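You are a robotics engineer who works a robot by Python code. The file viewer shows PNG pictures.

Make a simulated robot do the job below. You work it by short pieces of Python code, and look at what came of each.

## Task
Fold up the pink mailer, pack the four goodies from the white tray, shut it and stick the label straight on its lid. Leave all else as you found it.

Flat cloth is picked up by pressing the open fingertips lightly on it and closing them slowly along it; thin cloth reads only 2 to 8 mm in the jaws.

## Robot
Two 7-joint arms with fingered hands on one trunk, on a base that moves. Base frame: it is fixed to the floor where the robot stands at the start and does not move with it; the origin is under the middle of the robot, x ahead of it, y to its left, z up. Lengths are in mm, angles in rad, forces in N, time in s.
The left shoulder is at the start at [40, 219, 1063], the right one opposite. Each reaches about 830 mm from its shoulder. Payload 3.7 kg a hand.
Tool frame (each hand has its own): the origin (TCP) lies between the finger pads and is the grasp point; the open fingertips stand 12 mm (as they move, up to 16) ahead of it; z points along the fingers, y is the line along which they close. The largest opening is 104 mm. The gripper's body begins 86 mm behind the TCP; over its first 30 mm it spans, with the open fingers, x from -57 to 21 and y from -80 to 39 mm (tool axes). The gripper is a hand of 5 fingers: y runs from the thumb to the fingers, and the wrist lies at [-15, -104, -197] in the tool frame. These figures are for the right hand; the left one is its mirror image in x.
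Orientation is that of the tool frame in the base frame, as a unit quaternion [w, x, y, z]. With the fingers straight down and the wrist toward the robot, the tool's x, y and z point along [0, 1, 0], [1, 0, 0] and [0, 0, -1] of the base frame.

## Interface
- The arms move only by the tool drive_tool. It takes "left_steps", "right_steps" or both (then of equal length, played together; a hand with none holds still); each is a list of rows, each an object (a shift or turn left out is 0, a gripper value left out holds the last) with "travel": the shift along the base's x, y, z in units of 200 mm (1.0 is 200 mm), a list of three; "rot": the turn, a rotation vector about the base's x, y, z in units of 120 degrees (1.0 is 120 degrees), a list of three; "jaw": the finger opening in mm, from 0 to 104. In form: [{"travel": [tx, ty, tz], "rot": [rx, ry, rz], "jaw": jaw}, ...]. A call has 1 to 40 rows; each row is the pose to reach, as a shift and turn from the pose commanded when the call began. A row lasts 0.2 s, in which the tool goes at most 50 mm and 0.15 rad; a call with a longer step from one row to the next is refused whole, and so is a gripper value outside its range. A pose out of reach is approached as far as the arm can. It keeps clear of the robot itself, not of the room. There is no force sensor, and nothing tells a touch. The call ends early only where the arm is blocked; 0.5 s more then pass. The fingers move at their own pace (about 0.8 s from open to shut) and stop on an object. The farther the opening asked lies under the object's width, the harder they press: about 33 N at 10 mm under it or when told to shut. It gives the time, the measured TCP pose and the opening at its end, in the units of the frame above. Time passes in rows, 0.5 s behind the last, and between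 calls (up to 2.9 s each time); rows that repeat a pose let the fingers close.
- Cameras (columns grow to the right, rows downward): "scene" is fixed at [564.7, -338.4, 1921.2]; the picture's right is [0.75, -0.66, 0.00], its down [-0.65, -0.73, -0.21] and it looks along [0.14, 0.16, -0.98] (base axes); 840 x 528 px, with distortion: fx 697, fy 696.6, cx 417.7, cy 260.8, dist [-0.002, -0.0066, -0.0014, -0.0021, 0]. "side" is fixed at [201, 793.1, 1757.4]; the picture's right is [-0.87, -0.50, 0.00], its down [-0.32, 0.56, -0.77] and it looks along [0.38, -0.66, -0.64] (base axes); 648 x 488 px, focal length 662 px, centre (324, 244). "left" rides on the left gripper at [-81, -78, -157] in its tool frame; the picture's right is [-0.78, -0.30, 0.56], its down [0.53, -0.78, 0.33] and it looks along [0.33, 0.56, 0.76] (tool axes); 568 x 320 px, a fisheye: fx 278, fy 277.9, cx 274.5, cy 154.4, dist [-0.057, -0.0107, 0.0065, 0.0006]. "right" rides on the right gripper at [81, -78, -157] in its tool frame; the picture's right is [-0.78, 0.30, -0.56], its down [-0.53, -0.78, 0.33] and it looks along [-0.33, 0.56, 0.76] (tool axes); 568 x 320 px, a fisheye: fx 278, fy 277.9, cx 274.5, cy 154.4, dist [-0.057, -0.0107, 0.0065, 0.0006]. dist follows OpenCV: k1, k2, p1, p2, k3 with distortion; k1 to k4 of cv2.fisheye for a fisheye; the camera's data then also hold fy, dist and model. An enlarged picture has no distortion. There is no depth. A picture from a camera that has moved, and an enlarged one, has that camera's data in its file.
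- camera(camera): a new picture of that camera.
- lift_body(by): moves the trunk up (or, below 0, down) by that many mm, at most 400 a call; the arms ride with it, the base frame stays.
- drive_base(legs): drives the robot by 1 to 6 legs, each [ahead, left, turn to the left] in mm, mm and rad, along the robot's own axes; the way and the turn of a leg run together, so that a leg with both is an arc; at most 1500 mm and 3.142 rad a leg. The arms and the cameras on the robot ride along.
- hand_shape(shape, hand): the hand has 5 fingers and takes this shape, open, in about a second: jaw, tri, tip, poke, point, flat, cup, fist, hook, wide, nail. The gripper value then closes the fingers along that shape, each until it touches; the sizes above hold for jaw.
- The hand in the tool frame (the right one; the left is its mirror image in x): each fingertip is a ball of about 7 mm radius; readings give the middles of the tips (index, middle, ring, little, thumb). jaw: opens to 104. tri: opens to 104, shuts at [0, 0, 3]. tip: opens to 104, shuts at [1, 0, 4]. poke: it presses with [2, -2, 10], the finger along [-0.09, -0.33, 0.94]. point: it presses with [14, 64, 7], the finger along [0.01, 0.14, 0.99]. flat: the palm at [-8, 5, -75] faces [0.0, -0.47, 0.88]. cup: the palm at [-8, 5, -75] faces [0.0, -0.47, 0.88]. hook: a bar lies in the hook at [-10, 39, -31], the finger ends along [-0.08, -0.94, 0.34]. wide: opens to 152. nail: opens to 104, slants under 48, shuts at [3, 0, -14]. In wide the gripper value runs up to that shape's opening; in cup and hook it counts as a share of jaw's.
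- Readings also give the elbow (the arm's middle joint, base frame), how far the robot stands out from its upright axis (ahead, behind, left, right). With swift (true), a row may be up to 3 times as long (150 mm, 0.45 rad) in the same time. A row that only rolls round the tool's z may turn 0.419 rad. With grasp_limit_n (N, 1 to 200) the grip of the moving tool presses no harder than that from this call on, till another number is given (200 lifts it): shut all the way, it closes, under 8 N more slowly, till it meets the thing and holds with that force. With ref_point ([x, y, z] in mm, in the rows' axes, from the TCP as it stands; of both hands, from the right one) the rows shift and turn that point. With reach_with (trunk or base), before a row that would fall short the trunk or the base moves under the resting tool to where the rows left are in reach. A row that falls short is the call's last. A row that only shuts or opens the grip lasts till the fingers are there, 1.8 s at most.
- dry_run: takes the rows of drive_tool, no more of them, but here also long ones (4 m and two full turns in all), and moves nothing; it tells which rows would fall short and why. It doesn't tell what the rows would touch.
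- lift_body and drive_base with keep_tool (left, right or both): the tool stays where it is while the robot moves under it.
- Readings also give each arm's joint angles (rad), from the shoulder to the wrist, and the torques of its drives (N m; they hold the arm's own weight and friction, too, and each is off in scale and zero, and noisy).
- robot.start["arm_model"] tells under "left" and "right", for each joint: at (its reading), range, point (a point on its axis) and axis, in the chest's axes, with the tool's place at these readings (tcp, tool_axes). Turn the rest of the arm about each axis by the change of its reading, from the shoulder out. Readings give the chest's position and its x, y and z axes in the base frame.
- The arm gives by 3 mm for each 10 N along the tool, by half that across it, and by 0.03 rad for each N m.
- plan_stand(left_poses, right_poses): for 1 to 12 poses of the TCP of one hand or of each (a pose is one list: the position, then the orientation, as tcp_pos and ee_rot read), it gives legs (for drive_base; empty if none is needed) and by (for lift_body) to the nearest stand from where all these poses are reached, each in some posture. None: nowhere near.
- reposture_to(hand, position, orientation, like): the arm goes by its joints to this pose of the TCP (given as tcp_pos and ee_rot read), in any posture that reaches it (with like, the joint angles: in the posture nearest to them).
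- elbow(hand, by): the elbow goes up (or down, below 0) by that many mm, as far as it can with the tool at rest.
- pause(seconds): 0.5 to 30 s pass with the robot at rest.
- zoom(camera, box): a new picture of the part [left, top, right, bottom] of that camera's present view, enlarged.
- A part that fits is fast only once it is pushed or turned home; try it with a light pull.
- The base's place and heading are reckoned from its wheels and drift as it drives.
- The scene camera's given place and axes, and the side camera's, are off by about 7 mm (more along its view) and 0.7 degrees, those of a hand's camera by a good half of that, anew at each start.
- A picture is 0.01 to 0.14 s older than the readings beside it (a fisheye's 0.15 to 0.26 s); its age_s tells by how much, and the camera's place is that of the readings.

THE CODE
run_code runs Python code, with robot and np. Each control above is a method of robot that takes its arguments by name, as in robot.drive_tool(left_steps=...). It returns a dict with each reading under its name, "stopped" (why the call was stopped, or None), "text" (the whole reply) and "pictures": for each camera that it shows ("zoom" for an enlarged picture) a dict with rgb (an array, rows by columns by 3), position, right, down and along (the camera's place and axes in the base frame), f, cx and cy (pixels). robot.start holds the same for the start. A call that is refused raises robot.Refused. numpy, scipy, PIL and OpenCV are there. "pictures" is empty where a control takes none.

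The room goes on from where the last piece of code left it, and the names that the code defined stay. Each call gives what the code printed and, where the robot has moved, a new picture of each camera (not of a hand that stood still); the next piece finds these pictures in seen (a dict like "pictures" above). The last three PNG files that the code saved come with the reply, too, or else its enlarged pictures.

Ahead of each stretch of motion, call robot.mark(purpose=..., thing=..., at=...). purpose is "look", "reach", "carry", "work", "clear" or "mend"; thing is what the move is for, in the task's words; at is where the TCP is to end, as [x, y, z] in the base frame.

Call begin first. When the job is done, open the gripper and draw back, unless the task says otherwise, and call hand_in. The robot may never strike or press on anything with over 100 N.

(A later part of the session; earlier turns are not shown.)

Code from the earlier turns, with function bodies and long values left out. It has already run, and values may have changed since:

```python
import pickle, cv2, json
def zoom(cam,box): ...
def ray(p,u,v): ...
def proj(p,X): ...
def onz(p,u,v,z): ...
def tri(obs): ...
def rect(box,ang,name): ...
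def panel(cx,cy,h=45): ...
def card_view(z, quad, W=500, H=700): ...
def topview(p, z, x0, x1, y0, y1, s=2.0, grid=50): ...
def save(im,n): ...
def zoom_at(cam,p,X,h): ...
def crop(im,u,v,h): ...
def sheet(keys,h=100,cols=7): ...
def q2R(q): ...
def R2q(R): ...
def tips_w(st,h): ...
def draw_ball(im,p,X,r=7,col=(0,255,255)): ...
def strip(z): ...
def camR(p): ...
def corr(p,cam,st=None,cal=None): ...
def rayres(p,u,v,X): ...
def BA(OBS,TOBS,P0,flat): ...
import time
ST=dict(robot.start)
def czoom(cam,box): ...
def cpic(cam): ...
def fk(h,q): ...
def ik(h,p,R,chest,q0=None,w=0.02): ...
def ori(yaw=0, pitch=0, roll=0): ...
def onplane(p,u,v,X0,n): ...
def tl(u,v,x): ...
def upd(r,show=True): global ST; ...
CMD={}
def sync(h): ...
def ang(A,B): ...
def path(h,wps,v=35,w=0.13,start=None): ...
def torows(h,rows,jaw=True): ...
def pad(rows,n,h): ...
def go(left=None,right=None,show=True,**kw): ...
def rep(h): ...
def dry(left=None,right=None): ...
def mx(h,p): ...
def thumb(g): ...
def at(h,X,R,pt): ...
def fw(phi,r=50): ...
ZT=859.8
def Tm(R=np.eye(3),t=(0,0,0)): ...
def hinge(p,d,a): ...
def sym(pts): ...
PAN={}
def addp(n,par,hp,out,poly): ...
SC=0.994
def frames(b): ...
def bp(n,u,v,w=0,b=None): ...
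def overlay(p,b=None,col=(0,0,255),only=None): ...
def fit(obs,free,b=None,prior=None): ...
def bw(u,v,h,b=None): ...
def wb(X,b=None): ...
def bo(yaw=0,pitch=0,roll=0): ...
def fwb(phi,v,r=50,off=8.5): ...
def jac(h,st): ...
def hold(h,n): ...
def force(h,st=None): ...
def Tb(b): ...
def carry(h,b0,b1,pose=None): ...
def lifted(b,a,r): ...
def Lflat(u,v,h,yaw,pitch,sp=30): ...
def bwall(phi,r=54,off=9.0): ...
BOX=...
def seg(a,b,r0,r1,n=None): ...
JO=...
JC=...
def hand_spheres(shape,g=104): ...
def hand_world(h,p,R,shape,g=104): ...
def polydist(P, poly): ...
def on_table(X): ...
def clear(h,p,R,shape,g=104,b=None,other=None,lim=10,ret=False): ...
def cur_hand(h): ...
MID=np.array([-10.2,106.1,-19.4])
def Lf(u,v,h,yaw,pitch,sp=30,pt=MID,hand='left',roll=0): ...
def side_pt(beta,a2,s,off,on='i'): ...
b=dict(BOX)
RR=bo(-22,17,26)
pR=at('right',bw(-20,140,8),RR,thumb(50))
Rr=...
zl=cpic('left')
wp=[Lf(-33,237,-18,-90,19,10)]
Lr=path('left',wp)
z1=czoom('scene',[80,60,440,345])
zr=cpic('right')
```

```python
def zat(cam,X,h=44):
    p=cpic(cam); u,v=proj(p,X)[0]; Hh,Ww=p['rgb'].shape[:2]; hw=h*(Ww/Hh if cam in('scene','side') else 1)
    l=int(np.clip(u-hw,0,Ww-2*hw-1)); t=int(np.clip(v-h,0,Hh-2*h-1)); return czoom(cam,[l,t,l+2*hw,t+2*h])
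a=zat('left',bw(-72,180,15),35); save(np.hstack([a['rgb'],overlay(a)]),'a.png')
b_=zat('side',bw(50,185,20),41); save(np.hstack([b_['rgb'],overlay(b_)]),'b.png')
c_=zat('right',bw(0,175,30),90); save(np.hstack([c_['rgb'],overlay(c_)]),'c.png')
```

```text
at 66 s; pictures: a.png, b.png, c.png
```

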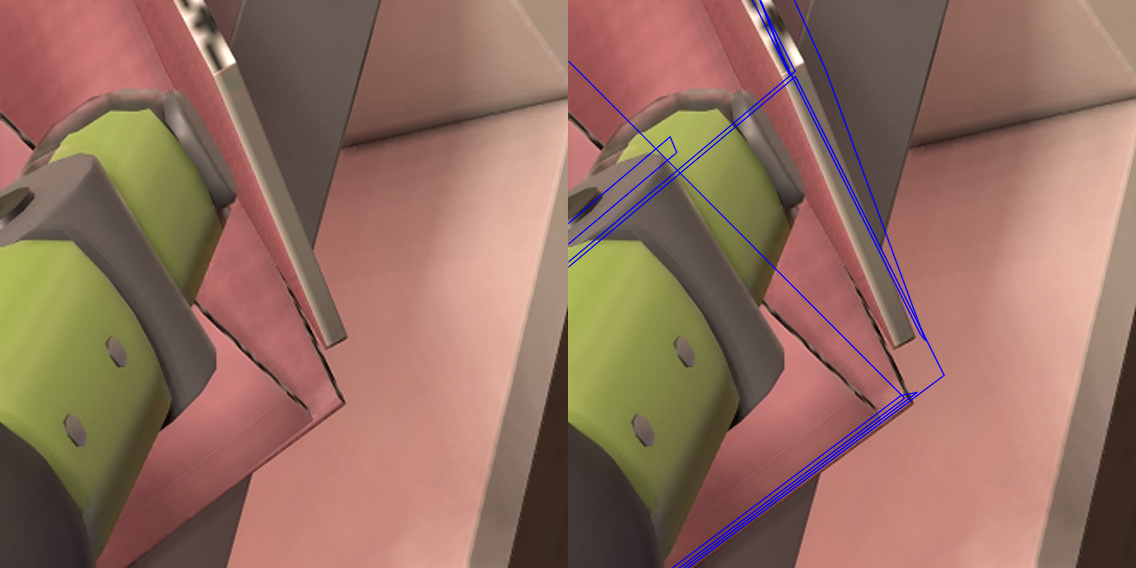

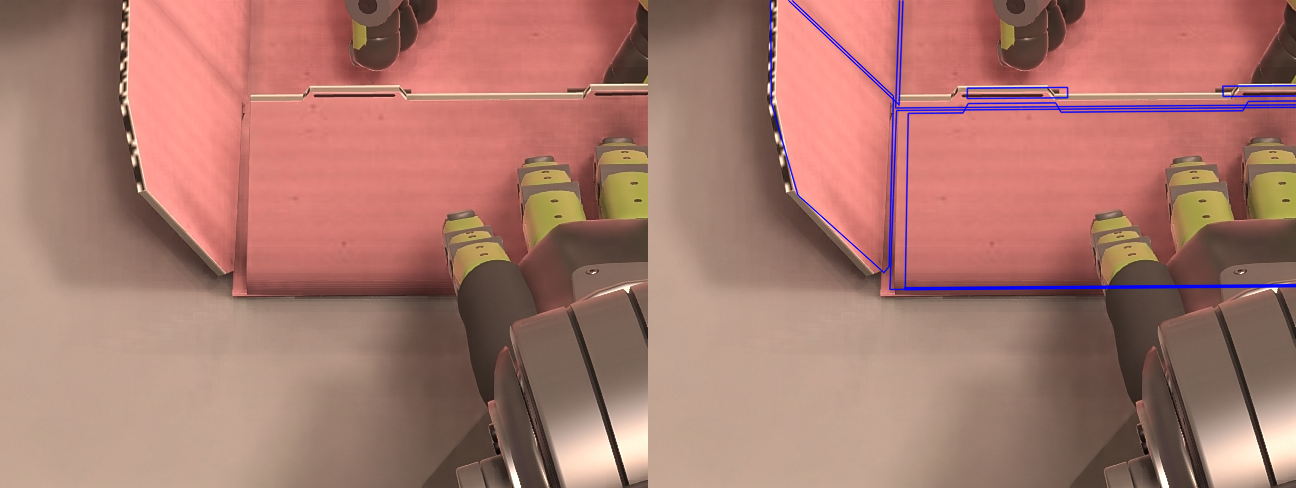

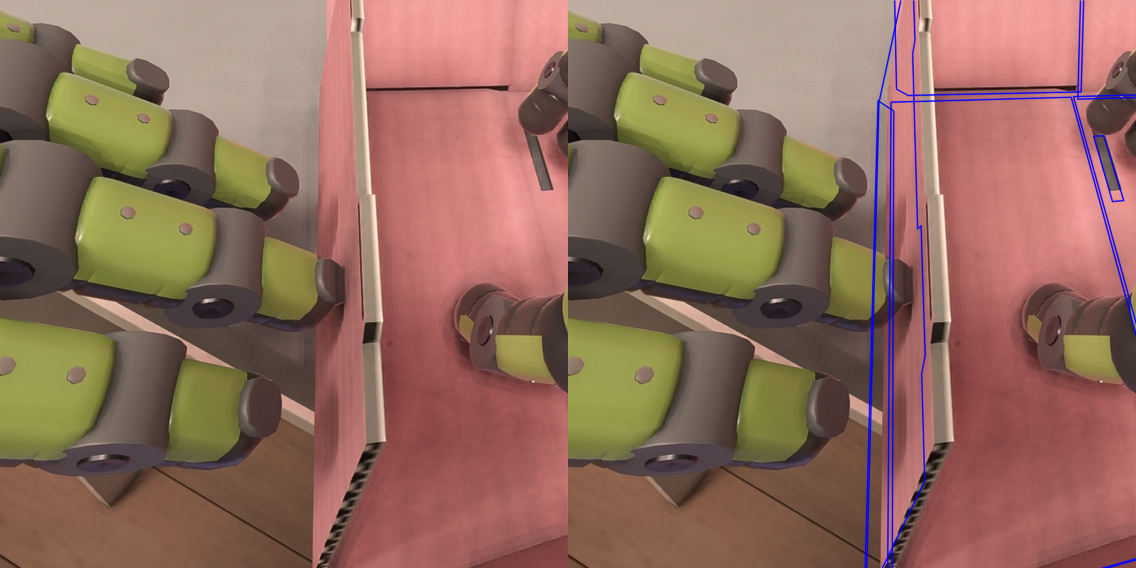

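```python
BOX['x']+=1.5;BOX['y']+=0.9
def side_pt(beta,a1,a2,s,off,on='i'):
    b=np.radians(beta); a1=np.radians(a1); a2=np.radians(a2)
    P=np.array([115.3,-1.2])
    if on=='o': d=b
    else: P=P+68.6*np.array([np.cos(b),np.sin(b)])+8*np.array([np.cos(b+a1),np.sin(b+a1)]); d=b+a1+a2
    return P+s*np.array([np.cos(d),np.sin(d)])+off*np.array([np.sin(d),-np.cos(d)])
b=dict(BOX)
for a2 in (30,36,42): b.update(sL=92,iL=a2); print(a2,clear('right',np.array(ST['right_tcp_pos']),q2R(ST['right_ee_rot']),'jaw',50,b,lim=8))
wp=[]
for a2 in (24,37):
    v,h=side_pt(0,92,a2,50,9); wp.append(Lf(-32,v,h,-90,0,9))
Lr=path('left',wp)
robot.mark(purpose='work',thing='left inner side wall of the mailer',at=list(Lr[-1][0]))
r=go(left=Lr); rep('right'); print(wb(tips_w(ST,'left')))
BOX.update(sL=92,iL=36)
a=zat('left',bw(-72,170,20),45); save(np.hstack([a['rgb'],overlay(a)]),'a.png')
b_=zat('side',bw(50,185,20),41); save(np.hstack([b_['rgb'],overlay(b_)]),'b.png')
c_=zat('right',bw(0,165,30),90); save(np.hstack([c_['rgb'],overlay(c_)]),'c.png')
```

```text
30 t/oL:4 t/desk:7
36 thenar/iL:3 t/iL:4 t/oL:4 t/desk:7
42 t/iL:-2 thenar/iL:1 t/oL:4 t/desk:7
left at [467.1, 201.9, 896.8] err [-0.8 -1.   2.6] rot err [-0.4 -0.3  0.2] gap 95.9 q [1.395, 1.417, -1.641, 2.375, 1.428, -0.771, -0.089] tau [7.87, -0.65, 6.09, 2.48, 0.14, 0.76, 0.31] t 67.3
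right at [577.6, 105.9, 881.9] err [-1.4  1.6 14.5] rot err [0.9 0.3 0.6] gap 51.3 q [0.935, 0.293, -1.422, 2.005, 0.075, -1.318, 1.723] tau [2.85, 1.18, -2.82, -2.34, 1.56, -1.07, -0.76] t 67.3
[[-55.3 168.9  59. ]
 [-31.8 156.5  55.9]
 [ -9.7 166.4  59.3]
 [ 11.2 192.5  67.9]
 [-84.6 208.8  82.5]]
at 67 s; pictures: scene, left, side, a.png, b.png, c.png
```

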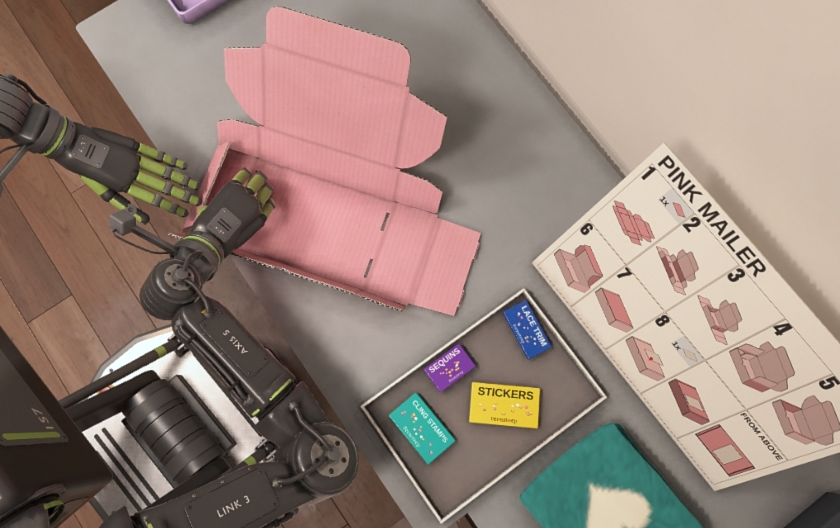

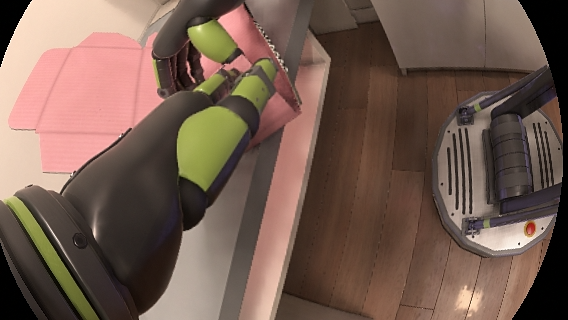

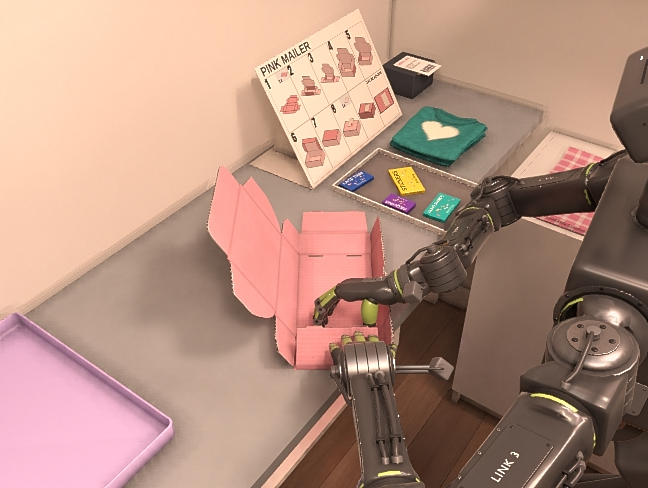

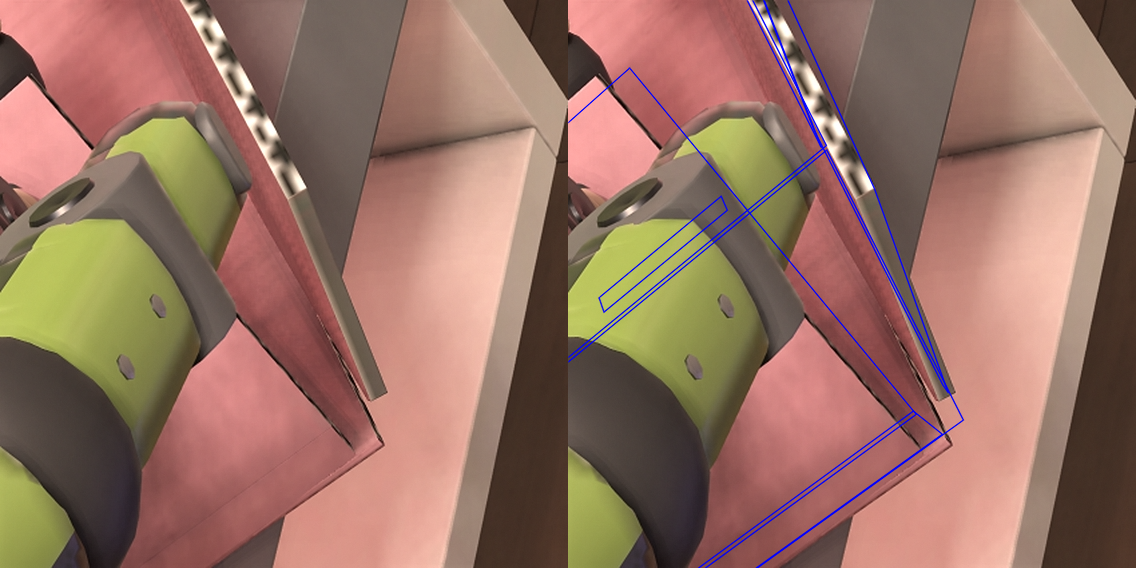

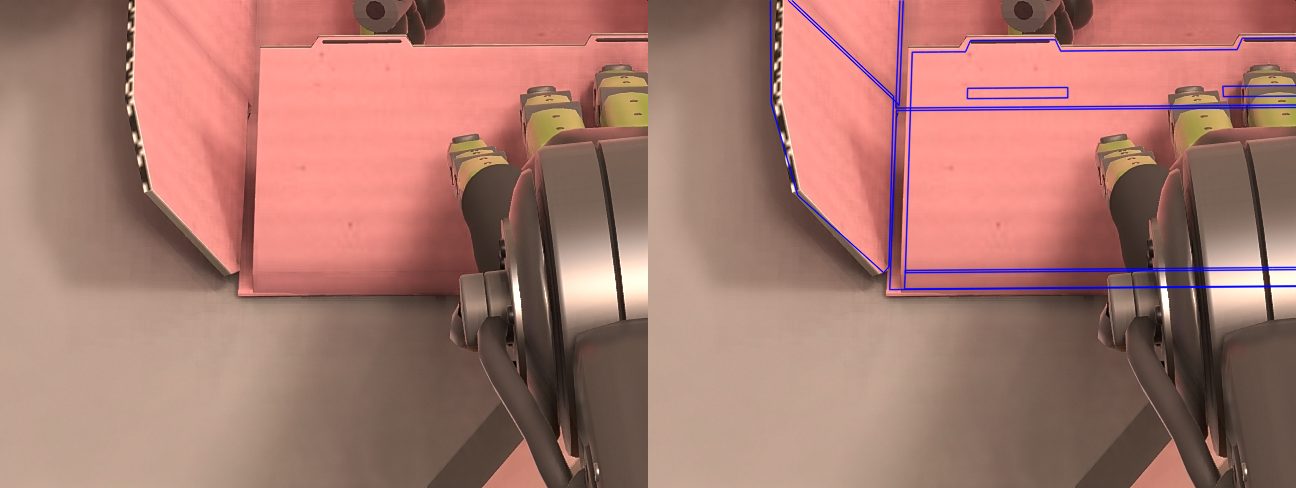

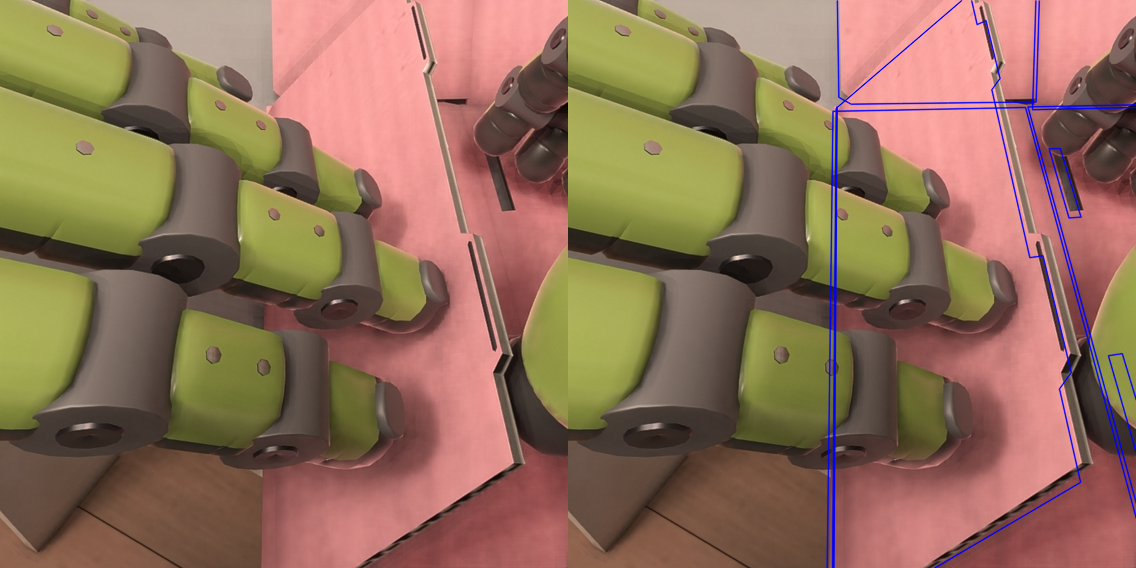

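```python
RH=bo(0,0.3); pH=bw(-2,-18,12.5)
wp=[]
for a1,a2,u in ((85,15,-27),(52,6,-18)):
    v,h=side_pt(0,a1,a2,50,11); wp.append(Lf(u,v,h,-90,2,16))
Lr=path('left',wp)
Rr=hold('right',len(Lr))+path('right',[(CMD['right'][0]+[0,0,26],None,50,14),(bw(2,60,48),bo(-10,8,12),66,30),(pH+[0,0,16],RH,80,30),(pH+[0,0,0],RH,80,10),(pH-[0,0,14],RH,80,8)])
b=dict(BOX); b.update(sL=55,iL=12)
for p,R,j in Rr[len(Lr):-2]: print(clear('right',p,R,'jaw',j,b,lim=6),end='|')
wp=[]; OT=hand_world('right',pH,RH,'jaw',80)
for a1,a2,s in ((75,14,50),(100,22,49),(108,40,47),(108,58,45),(108,72,44)):
    v,h=side_pt(0,a1,a2,s,8.7); w=Lf(-10,v,h,-90,0,13); wp.append(w); b.update(sL=a1,iL=a2); print('\n',a1,a2,v,h,clear('left',w[0],w[1],'flat',b=b,other=OT,lim=12),end='')
Lr2=pad(Lr,len(Rr),'left')+path('left',wp,start=Lr[-1]); print()
r=dry(left=Lr2,right=Rr)
```

```text
t/oL:3 t/desk:5||||||||m/base:4 i/base:4 t/base:4|
 75 14 195.5418476305449 56.367955432127744 m/iL:0 r/iL:7 i/iL:11
 100 22 163.9227890677984 52.84311633459142 m/iL:0 r/iL:9
 108 40 146.17990112447725 38.692675985882765 m/iL:0 r/iL:8 i/iL:11
 108 58 139.86927685429765 25.736510250947447 m/iL:0 r/iL:6 i/iL:8
 108 72 137.4278640450004 15.108452130361233 m/iL:0 r/iL:5 i/iL:6 m/oL:8 m/desk:10
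25 rows: every row is in reach
left fingertips at the last pose, as now bent (base frame): [[535.0, 105.0, 883.0], [561.0, 107.0, 880.0], [575.0, 126.0, 883.0], [581.0, 159.0, 892.0], [490.0, 125.0, 906.0]]
right fingertips at the last pose, as now bent (base frame): [[670.0, 0.0, 857.0], [678.0, -15.0, 857.0], [687.0, -28.0, 861.0], [697.0, -41.0, 873.0], [618.0, -38.0, 859.0]]
at 67 s; pictures: scene, side
```

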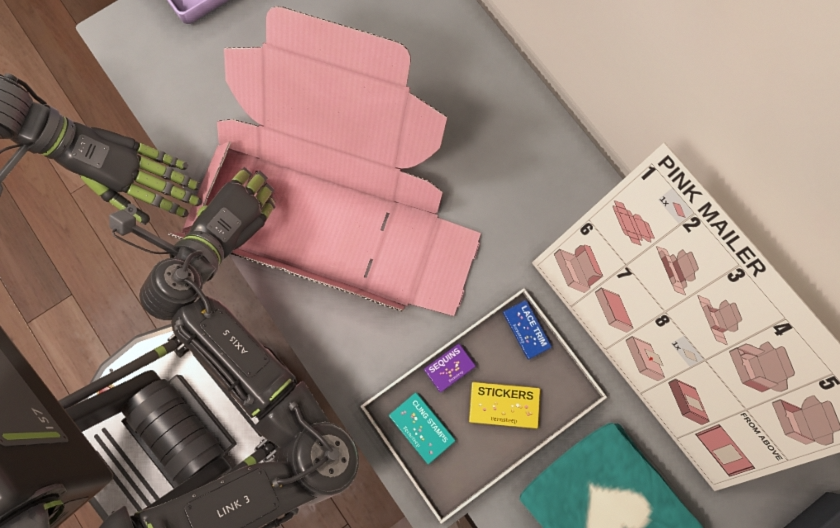

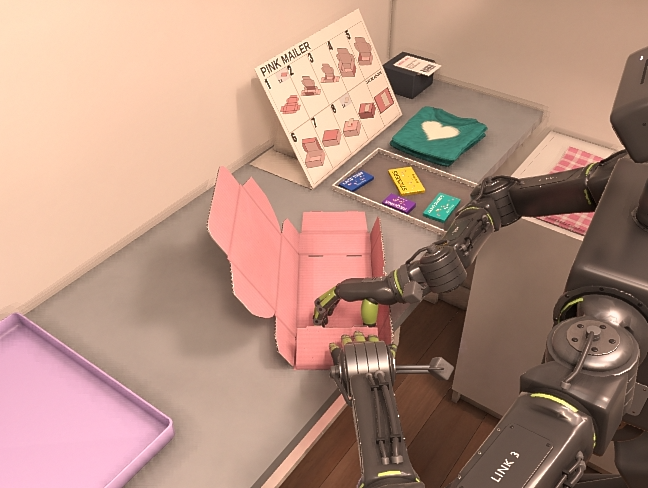

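```python
robot.mark(purpose='reach',thing='base of the mailer',at=list(pH))
r=go(left=Lr,right=Rr); print(wb(tips_w(ST,'right'))); print(wb(tips_w(ST,'left')))
BOX.update(sL=55,iL=12)
z1=czoom('scene',[80,60,440,345]); save(overlay(z1),'a.png')
b_=zat('side',bw(20,185,20),60); save(np.hstack([b_['rgb'],overlay(b_)]),'b.png')
c_=zat('right',bw(-20,190,30),60); save(np.hstack([c_['rgb'],overlay(c_)]),'c.png')
```

```text
left at [446.9, 265.0, 884.1] err [-0.5 -0.9  3.2] rot err [0.1 0.1 0.2] gap 95.9 q [1.335, 1.653, -1.655, 2.328, 1.684, -0.703, -0.517] tau [5.86, 1.05, 6.23, 1.96, 0.4, 0.61, 0.24] t 71.8
right at [646.1, -20.7, 873.0] err [ 1.   1.  12.2] rot err [ 0.3 -0.8  0.2] gap 78.7 q [1.255, 0.522, -1.445, 1.798, 0.827, -1.114, 0.827] tau [5.42, 0.01, -0.18, -0.05, 0.45, -0.63, 0.06] t 71.8
[[ 46.3 -11.3   7.8]
 [ 45.9 -28.5   7.6]
 [ 46.1 -44.1  10.5]
 [ 44.8 -60.   25.4]
 [-49.2 -19.2   7.1]]
[[-41.  234.3  48.7]
 [-18.1 224.3  44.4]
 [  4.6 231.7  48.9]
 [ 25.5 258.1  56.8]
 [-70.2 274.6  71.3]]
at 72 s; pictures: scene, right, left, side, a.png, b.png, c.png
```

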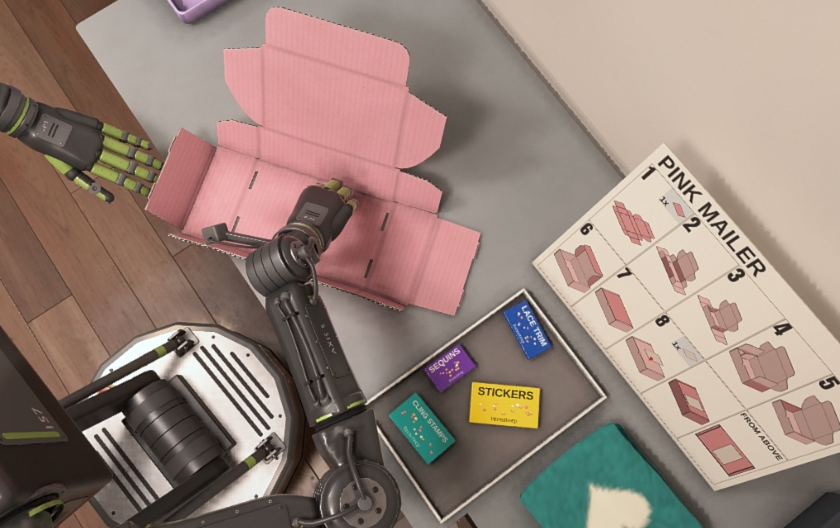

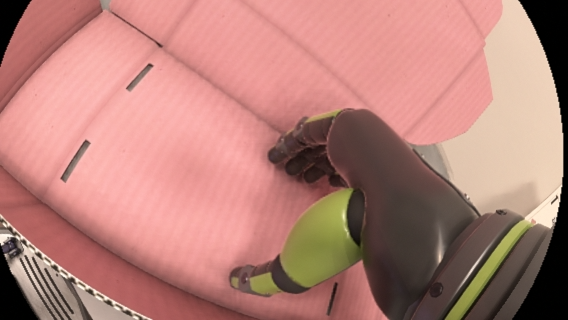

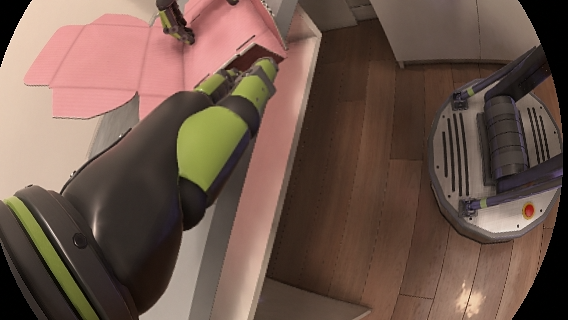

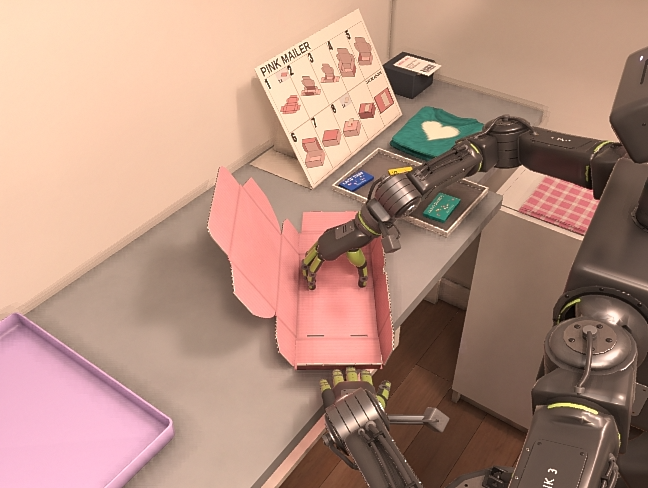

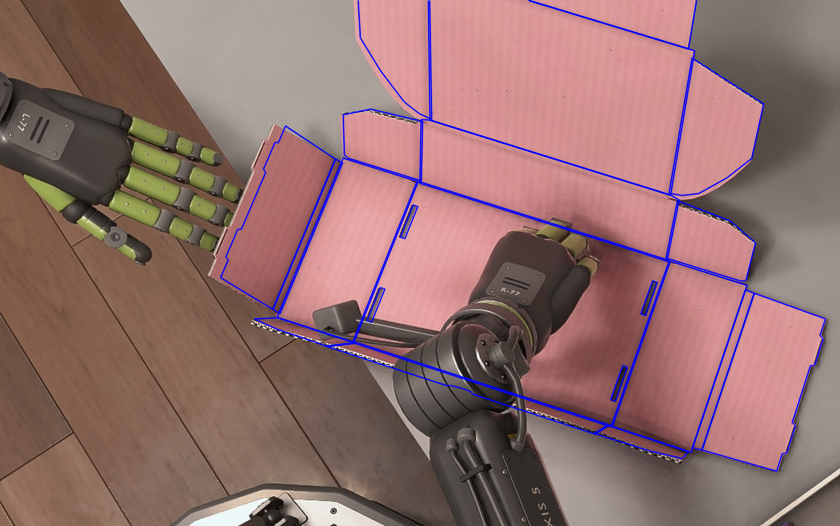

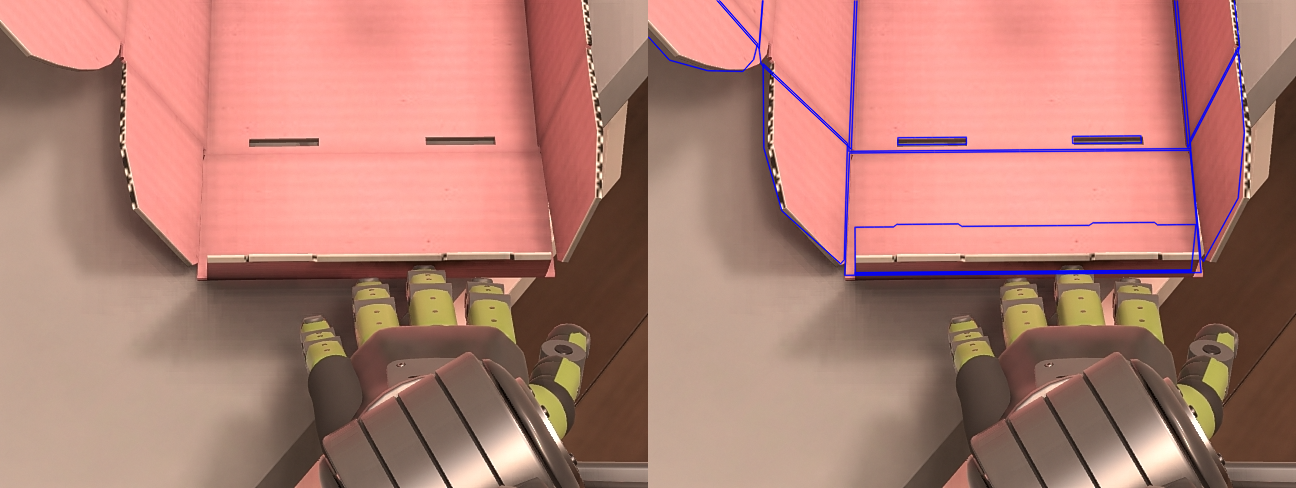

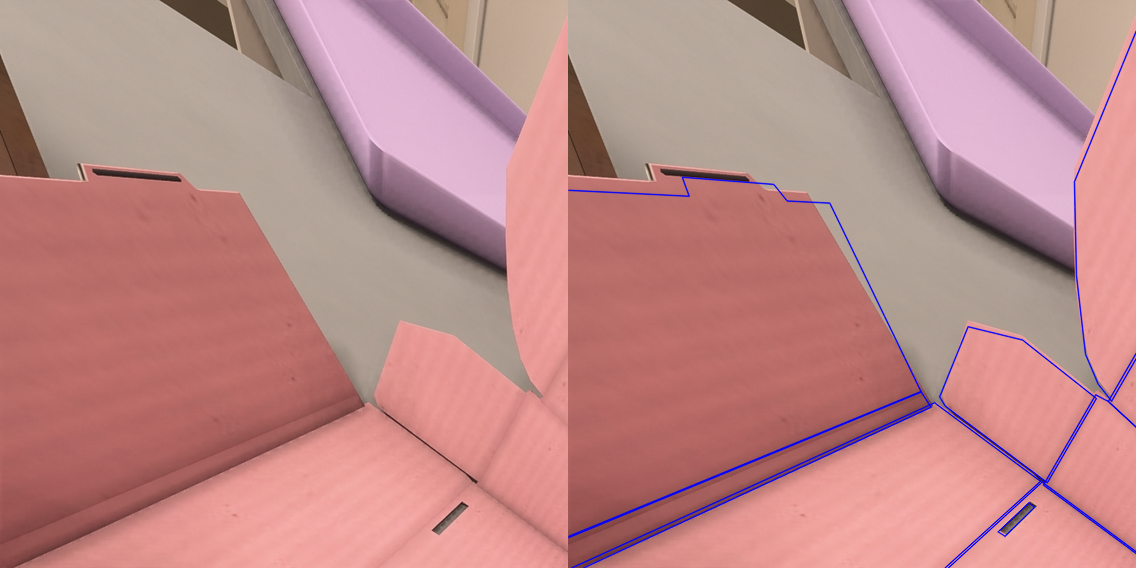

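```python
wp=[]
for a1,a2,s in ((80,2,50),(108,3,50),(132,5,48),(140,20,46),(140,39,45)):
    v,h=side_pt(0,a1,a2,s,8.7); wp.append(Lf(-12,v,h,-90,0,14))
Lr=path('left',wp)
robot.mark(purpose='work',thing='left inner side wall of the mailer',at=list(Lr[-1][0]))
r=go(left=Lr); rep('right'); print(wb(tips_w(ST,'left')))
BOX.update(sL=135,iL=35)
z1=czoom('scene',[80,60,440,345]); save(overlay(z1),'a.png')
b_=zat('left',bw(-70,160,10),50); save(np.hstack([b_['rgb'],overlay(b_)]),'b.png')
c_=zat('right',bw(10,140,10),60); save(np.hstack([c_['rgb'],overlay(c_)]),'c.png')
```

```text
left at [497.4, 189.1, 860.3] err [-1.  -1.2  4. ] rot err [-0.4 -0.2  0.4] gap 95.9 q [1.311, 1.281, -1.66, 2.246, 1.333, -0.703, -0.054] tau [9.3, 0.26, 6.48, 2.8, 0.08, 0.6, 0.2] t 74.1
right at [645.1, -21.7, 874.4] err [-0.  -0.  13.6] rot err [ 0.4 -0.7  0.2] gap 80.3 q [1.255, 0.522, -1.447, 1.798, 0.829, -1.114, 0.826] tau [5.76, -0.46, -0.29, -0.9, 0.3, -0.34, 0.07] t 74.1
[[-35.2 142.6  22.5]
 [-11.5 130.   20.5]
 [ 10.4 140.2  22.7]
 [ 31.6 165.   32.1]
 [-64.6 182.3  46.1]]
at 74 s; pictures: scene, left, side, a.png, b.png, c.png
```

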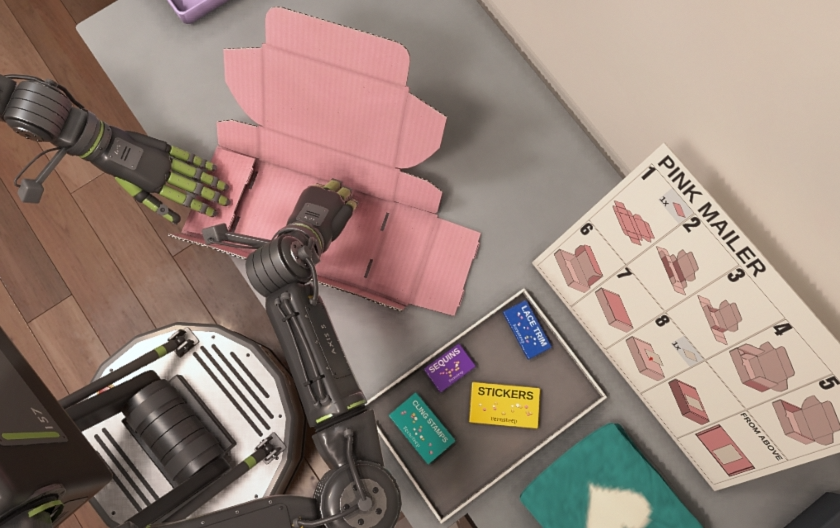

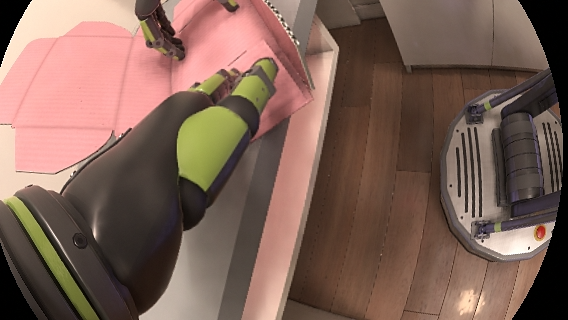

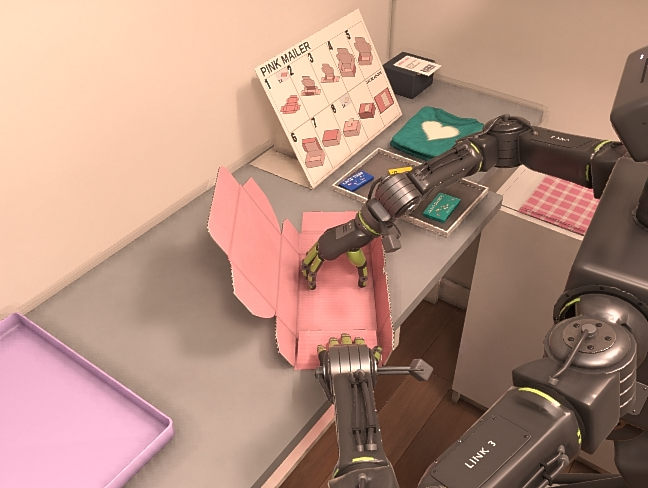

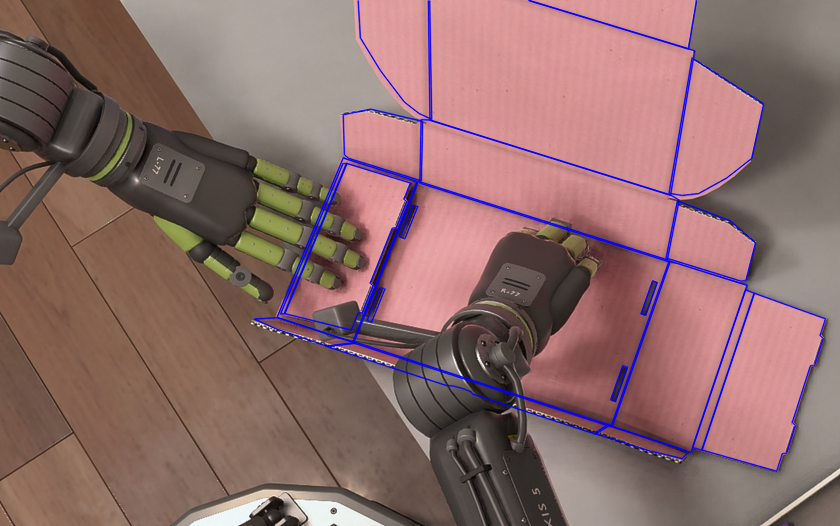

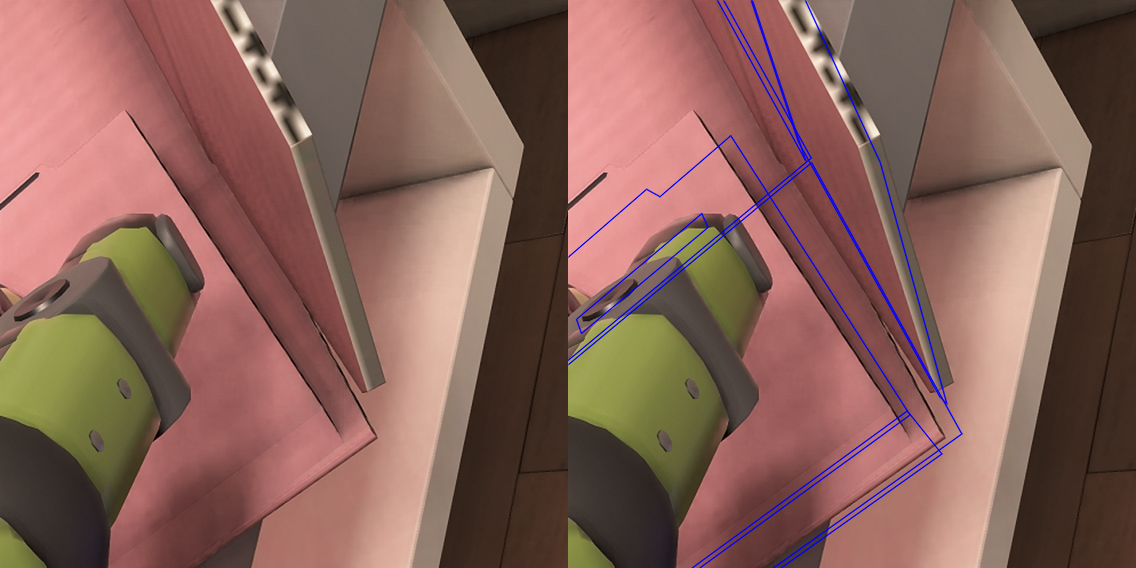

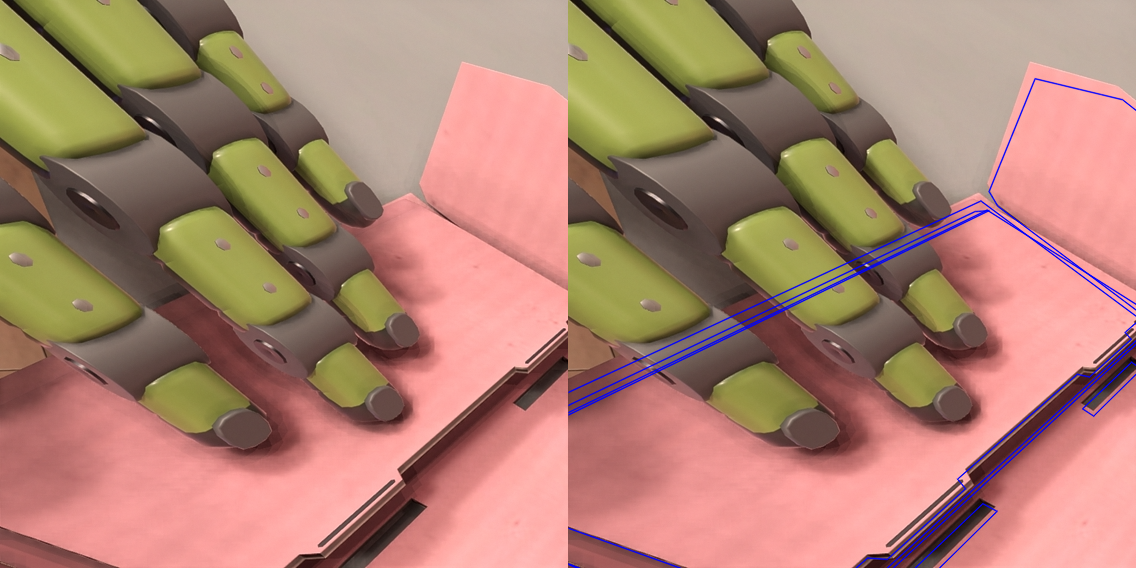

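```python
def ear_pt(wall,S,phi,eps,a,b_,off=8.7,box=None):
    bb=dict(box or BOX); bb[wall]=phi; n='e'+wall+S; bb[n]=eps; s=1 if S=='L' else -1; t=1 if wall=='B' else -1
    return bp(n,t*(76+b_),s*(112+a),-1.2-off,bb),bb
from scipy.optimize import minimize
def fastclear(h,p,R,Sdict,Ts,skip,other=None):
    allS=[];lab=[]
    for k,v in Sdict.items(): allS.append(v); lab+=[k]*len(v)
    S=np.vstack(allS); lab=np.array(lab); P=p+(S[:,:3]*([1,1,1] if h=='right' else [-1,1,1]))@R.T; r=S[:,3]; m=1e9
    for T in Ts:
        for n in T:
            d=polydist((P-T[n][:3,3])@T[n][:3,:3]+[0,0,1.2],PAN[n][3]*SC)-r-1.2
            if n in skip: d=d+np.where(np.isin(lab,skip[n]),12,0)
            m=min(m,d.min())
    ex=np.maximum(521+0.082*(P[:,1]-135)-P[:,0],0); m=min(m,(np.hypot(ex,np.maximum(P[:,2]-ZT,0))-r).min())
    if other is not None: m=min(m,(np.linalg.norm(P[:,None]-other[None,:,:3],axis=-1)-r[:,None]-other[None,:,3]).min()-4)
    return m
def coarse(Sd): return {k:v[::2] if len(v)>4 and k!='palm' else (v[::3] if k=='palm' else v) for k,v in Sd.items()}
FS=hand_spheres('flat'); FSc={k:np.vstack([v[::2],v[-1:]]) if k!='palm' else v[::3] for k,v in FS.items()}
REST=dict(BOX); REST.update(sL=68,iL=16)
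OTR=np.vstack([v[::3] for v in cur_hand('right').values()])
def search(h,wall,S,eps,phis,a,b_,x0,rest,other,prev=None,w=0.04,pans=None):
    X,bb=ear_pt(wall,S,phis[0],eps,a,b_,box=rest); n='e'+wall+S
    Ts=[]
    for i,ph in enumerate(phis):
        c=dict(bb); c[wall]=ph; T=frames(c); Ts.append({k:T[k] for k in T if (k in pans) and (i==0 or k in('B','lid','dL','dR','F'))})
    def f(x):
        R=bo(*x); return -min(fastclear(h,at(h,X,R,MID),R,FSc,Ts,{n:['m','i','r']},other),9)+w*np.linalg.norm(x-x0)
    s=minimize(f,x0,method='Nelder-Mead',options=dict(initial_simplex=x0+np.vstack([np.zeros(3),12*np.eye(3)]),xatol=1,fatol=0.1,maxfev=90))
    R=bo(*s.x); return s.x,X,bb,clear(h,at(h,X,R,MID),R,'flat',b=bb,lim=8)
pl=['base','F','B','lid','dL','eFL','eBL','oL','sL','iL']
t0=time.time(); x=np.array([-125.,-5,0]); EB=[]
for eps,phis,b_ in ((0,(60,75),22),(25,(66,56,80),20),(50,(66,56,80),20),(75,(66,56,75),20),(100,(64,54,72),20),(120,(62,50,70),20),(138,(60,48,68),20)):
    x,X,bb,c=search('left','B','L',eps,phis,56,b_,x,REST,OTR,pans=pl); EB.append((x,X)); print(eps,x.round(),wb(X),c)
print(time.time()-t0)
```

```text
0 [-139.   -2.   -3.] [ 94.  167.   13.4] m/eBL:0 i/eBL:0
25 [-182.   19.   24.] [ 69.3 165.5  23.3] r/eBL:-7 m/eBL:0 i/iL:3 l/eBL:4 l/B:5 t/desk:6 i/sL:6
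50 [-165.   27.   27.] [ 49.8 153.8  32. ] r/eBL:-8 i/iL:-2 l/eBL:-1 m/eBL:0 thenar/desk:1 l/B:3 t/desk:4 cam/desk:4
75 [-152.   21.   43.] [ 36.6 134.1  37.9] r/eBL:-8 i/iL:-3 l/eBL:-2 m/eBL:-0 cam/desk:1 t/iL:2 t/sL:3 l/dL:3 t/desk:4 thenar/desk:7
100 [-143.   17.   46.] [ 33.6 110.2  41.4] t/iL:-10 r/eBL:-7 i/iL:-2 t/sL:-1 l/eBL:-0 m/eBL:-0 palm/iL:1 l/dL:4 t/oL:5 palm/dL:7 t/desk:7 cam/desk:7
120 [-131.    6.   46.] [38.5 91.  41. ] palm/iL:-14 t/iL:-11 r/eBL:-5 i/iL:-5 m/eBL:-0 l/eBL:5 thenar/iL:6
138 [-133.   11.   54.] [47.6 75.8 37.9] r/eBL:-2 t/iL:-2 palm/iL:-1 t/oL:-1 m/eBL:-0 cam/desk:0 thenar/iL:1 t/desk:2 t/sL:4 l/eBL:5
3.810002326965332
at 74 s; pictures: none, as the robot has not moved
```

```python
def csph(shape,g): return {k:np.vstack([v[::2],v[-1:]]) if k not in('palm','wrist','cam') else (v[::3] if k=='palm' else v) for k,v in hand_spheres(shape,g).items()}
def tipof(k,g): s=g/104; return np.array(JC[k][2])*(1-s)+np.array(JO[k][2])*s
def search(h,wall,S,eps,phis,a,b_,x0,rest,other,k,g,pans,w=0.05,skipk=None,cap=8):
    X,bb=ear_pt(wall,S,phis[0],eps,a,b_,box=rest); n='e'+wall+S; Ts=[]; Sd=csph('jaw',g); pt=tipof(k,g)
    for i,ph in enumerate(phis):
        c=dict(bb); c[wall]=ph; T=frames(c); Ts.append({q:T[q] for q in T if (q in pans) and (i==0 or q in('B','lid','dL','dR','F'))})
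    def f(x):
        R=bo(*x); return -min(fastclear(h,at(h,X,R,pt),R,Sd,Ts,{n:skipk or [k]},other),cap)+w*np.linalg.norm(x-x0)
    s=minimize(f,x0,method='Nelder-Mead',options=dict(initial_simplex=x0+np.vstack([np.zeros(3),8*np.eye(3)]),xatol=1,fatol=0.1,maxfev=120))
    R=bo(*s.x); p=at(h,X,R,pt); return s.x,X,p,R,clear(h,p,R,'jaw',g,b=bb,lim=7,other={'R':other})
for eps,phis,b_,x0 in ((0,(66,60,85),22,(-95,15,0)),(25,(70,60,88),22,(-95,8,0)),(50,(70,60,88),22,(-92,0,0)),(75,(68,58,80),22,(-85,-5,0)),(100,(66,56,72),22,(-68,-12,0)),(125,(62,48,70),22,(-48,-20,0))):
    x,X,p,R,c=search('left','B','L',eps,phis,57,b_,np.array(x0,float),REST,OTR,'i',104,pl); print(eps,x.round(),wb(X),c)
R2=dict(REST); R2['eBL']=63
for eps,phis,b_,x0 in ((0,(80,73,90),28,(-45,28,0)),(25,(82,73,92),28,(-50,28,0)),(50,(82,73,92),28,(-55,26,0)),(75,(78,72,88),28,(-65,26,0)),(100,(74,68,80),28,(-80,26,0)),(130,(70,55,75),28,(-95,26,0))):
    x,X,p,R,c=search('left','F','L',eps,phis,57,b_,np.array(x0,float),R2,OTR,'t',104,pl); print(eps,x.round(),wb(X),c)
```

```text
0 [-104.    2.  -12.] [ 92.4 168.   15.2] i/eBL:-6 m/desk:6 m/eBL:6 t/desk:6 r/desk:6
25 [-95.  -2. -17.] [ 67.9 166.4  24.8] i/eBL:0
50 [-80.   3. -13.] [ 47.5 154.4  32.3] i/eBL:0
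75 [-66.  10. -11.] [ 35.1 134.4  38.7] i/eBL:0
100 [-58.  10. -14.] [ 32.1 110.1  42.1] i/eBL:0 t/iL:6 m/eBL:6
125 [-20.  -9. -12.] [40.4 86.  42.2] i/eBL:0
0 [-45.  28.   0.] [-88.9 168.   24.7] t/eFL:-2
25 [-50.  27.   0.] [-63.5 166.4  28.6] t/eFL:-0
50 [-55.  26.   0.] [-42.  154.4  31.6] t/eFL:-0
75 [-65.  26.   0.] [-30.  134.4  36.9] t/eFL:-0
100 [-76.  37.  -4.] [-28.1 110.1  41.4] t/eFL:-0
130 [-87.  26.  -0.] [-39.   81.6  41.7] i/other R:-18 r/other R:-16 m/other R:-16 l/other R:-11 t/eFL:-0
at 74 s; pictures: none, as the robot has not moved
```

```python
wp=[]
for a1,a2,s in ((125,20,48),(95,18,52),(68,12,60)):
    v,h=side_pt(0,a1,a2,s,11); wp.append(Lf(-10,v,h,-90,0,18))
wp.append((bw(45,290,105),bo(-97,0,-5),None,30))
Lr=path('left',wp)
robot.mark(purpose='reach',thing='left back ear of the mailer',at=list(Lr[-1][0]))
r=go(left=Lr)
r=upd(robot.hand_shape(shape='jaw',hand='left'),False); print(ST['left_fingertips'],ST['left_finger_gap']); CMD['left'][2]=104
BOX=dict(REST)
z1=czoom('scene',[80,60,440,345]); save(overlay(z1),'a.png')
c_=zat('right',bw(-20,190,30),60); save(np.hstack([c_['rgb'],overlay(c_)]),'c.png')
```

```text
left at [527.1, 266.4, 966.8] err [-3.7 -1.8 -0.5] rot err [ 0.  -0.2  0.1] gap 95.9 q [1.475, 1.37, -1.433, 1.977, 1.997, -1.117, -0.614] tau [9.91, -0.39, 7.48, 0.91, 0.58, 0.5, 0.24] t 76.9
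[[-6.1, 59.9, 1.8], [11.1, 60.1, 4.3], [28.3, 66.4, -1.3], [44.7, 60.8, -22.1], [-8.3, -52.1, 4.2]] 100.1
at 78 s; pictures: scene, left, side, a.png, c.png
```

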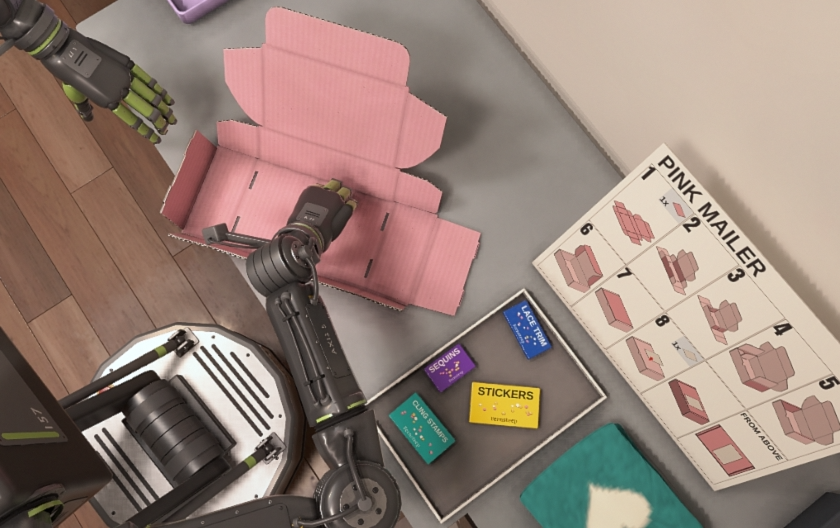

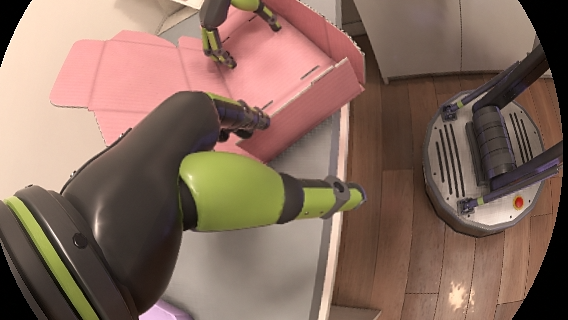

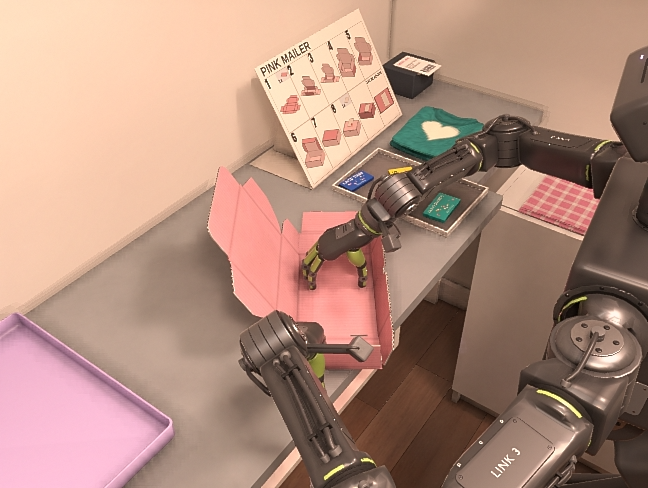

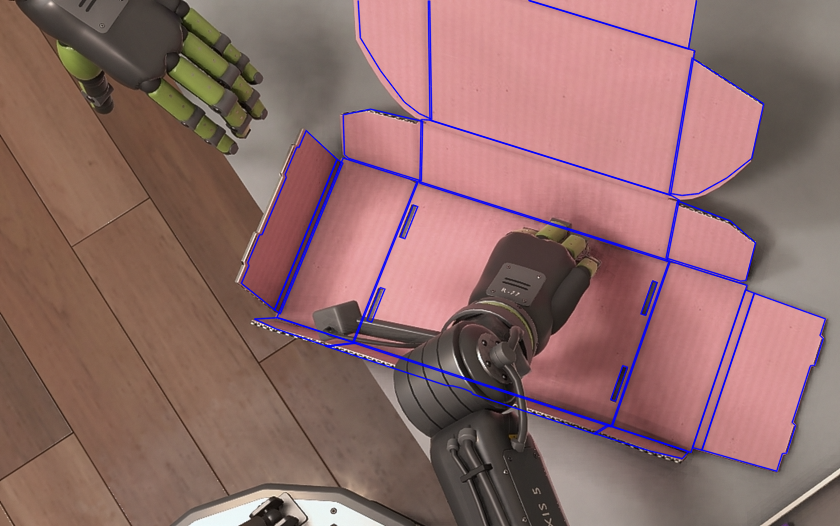

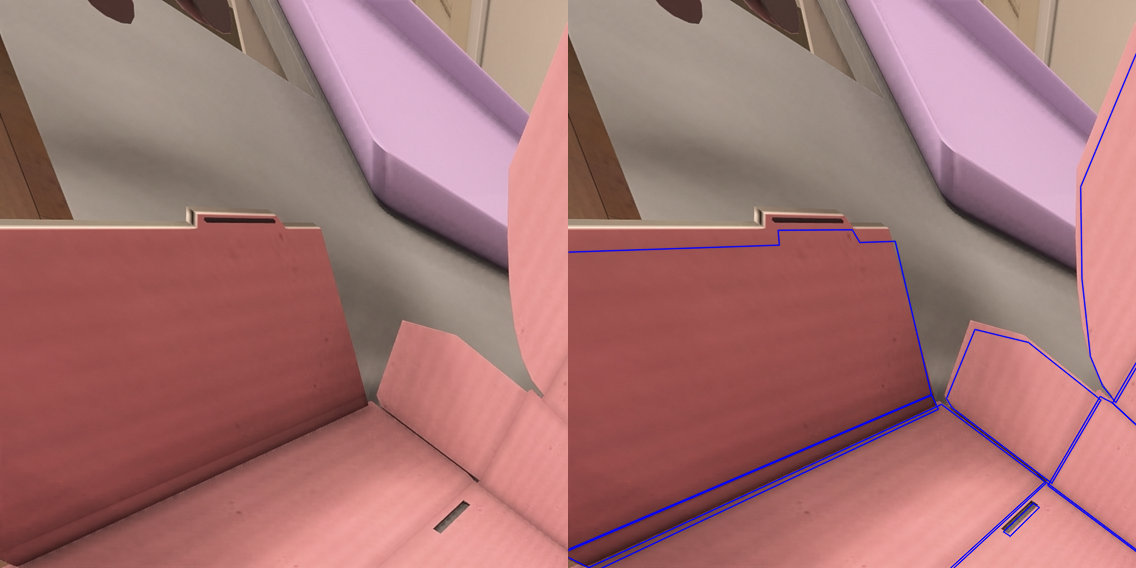

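```python
BOX.update(sL=68,iL=13); REST=dict(BOX)
def Jw(h,k,g,u,v,hh,o,sp=30):
    R=bo(*o); return (at(h,bw(u,v,hh),R,tipof(k,g)),R,g,sp)
app=[Jw('left','i',104,105,215,85,(-102,2,-14),30),Jw('left','i',104,117,182,38,(-104,2,-16),25),Jw('left','i',104,108,168,20,(-104,2,-16),15)]
arc=[Jw('left','i',104,90,168,19,(-101,1,-15),10),Jw('left','i',104,67,166,24,(-94,0,-15),12),Jw('left','i',104,47,154,30,(-81,3,-13),12),Jw('left','i',104,35,134,36,(-68,8,-11),12)]
Lr=path('left',app); 
for p,R,j in Lr: print(clear('left',p,R,'jaw',104,lim=6),end='|')
Lr=path('left',app+arc); r=dry(left=Lr)
robot.mark(purpose='work',thing='left back ear of the mailer',at=list(Lr[-1][0]))
r=go(left=Lr); print(wb(tips_w(ST,'left')))
BOX.update(B=70,eBL=75)
z1=czoom('scene',[80,60,440,345]); save(overlay(z1),'a.png')
c_=zat('right',bw(50,130,40),80); save(np.hstack([c_['rgb'],overlay(c_)]),'c.png')
```

```text
|||||i/eBL:5|i/eBL:2|18 rows: every row is in reach
left fingertips at the last pose, as now bent (base frame): [[602.0, 127.0, 901.0], [612.0, 140.0, 896.0], [627.0, 151.0, 898.0], [633.0, 172.0, 914.0], [511.0, 191.0, 884.0]]
left at [556.5, 165.8, 893.5] err [-1.7 -2.3  1.3] rot err [ 0.1 -0.   0. ] gap 96.8 q [1.4, 1.222, -1.693, 2.166, 1.194, -0.581, 0.496] tau [11.64, -1.08, 7.58, 2.09, -0.04, 0.79, 0.22] t 81.9
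[[ 32.3 134.5  35.6]
 [ 49.1 137.2  33.1]
 [ 64.8 144.   34.8]
 [ 80.  155.9  49.8]
 [ -9.  242.7  21.8]]
at 83 s; pictures: scene, left, side, a.png, c.png
```

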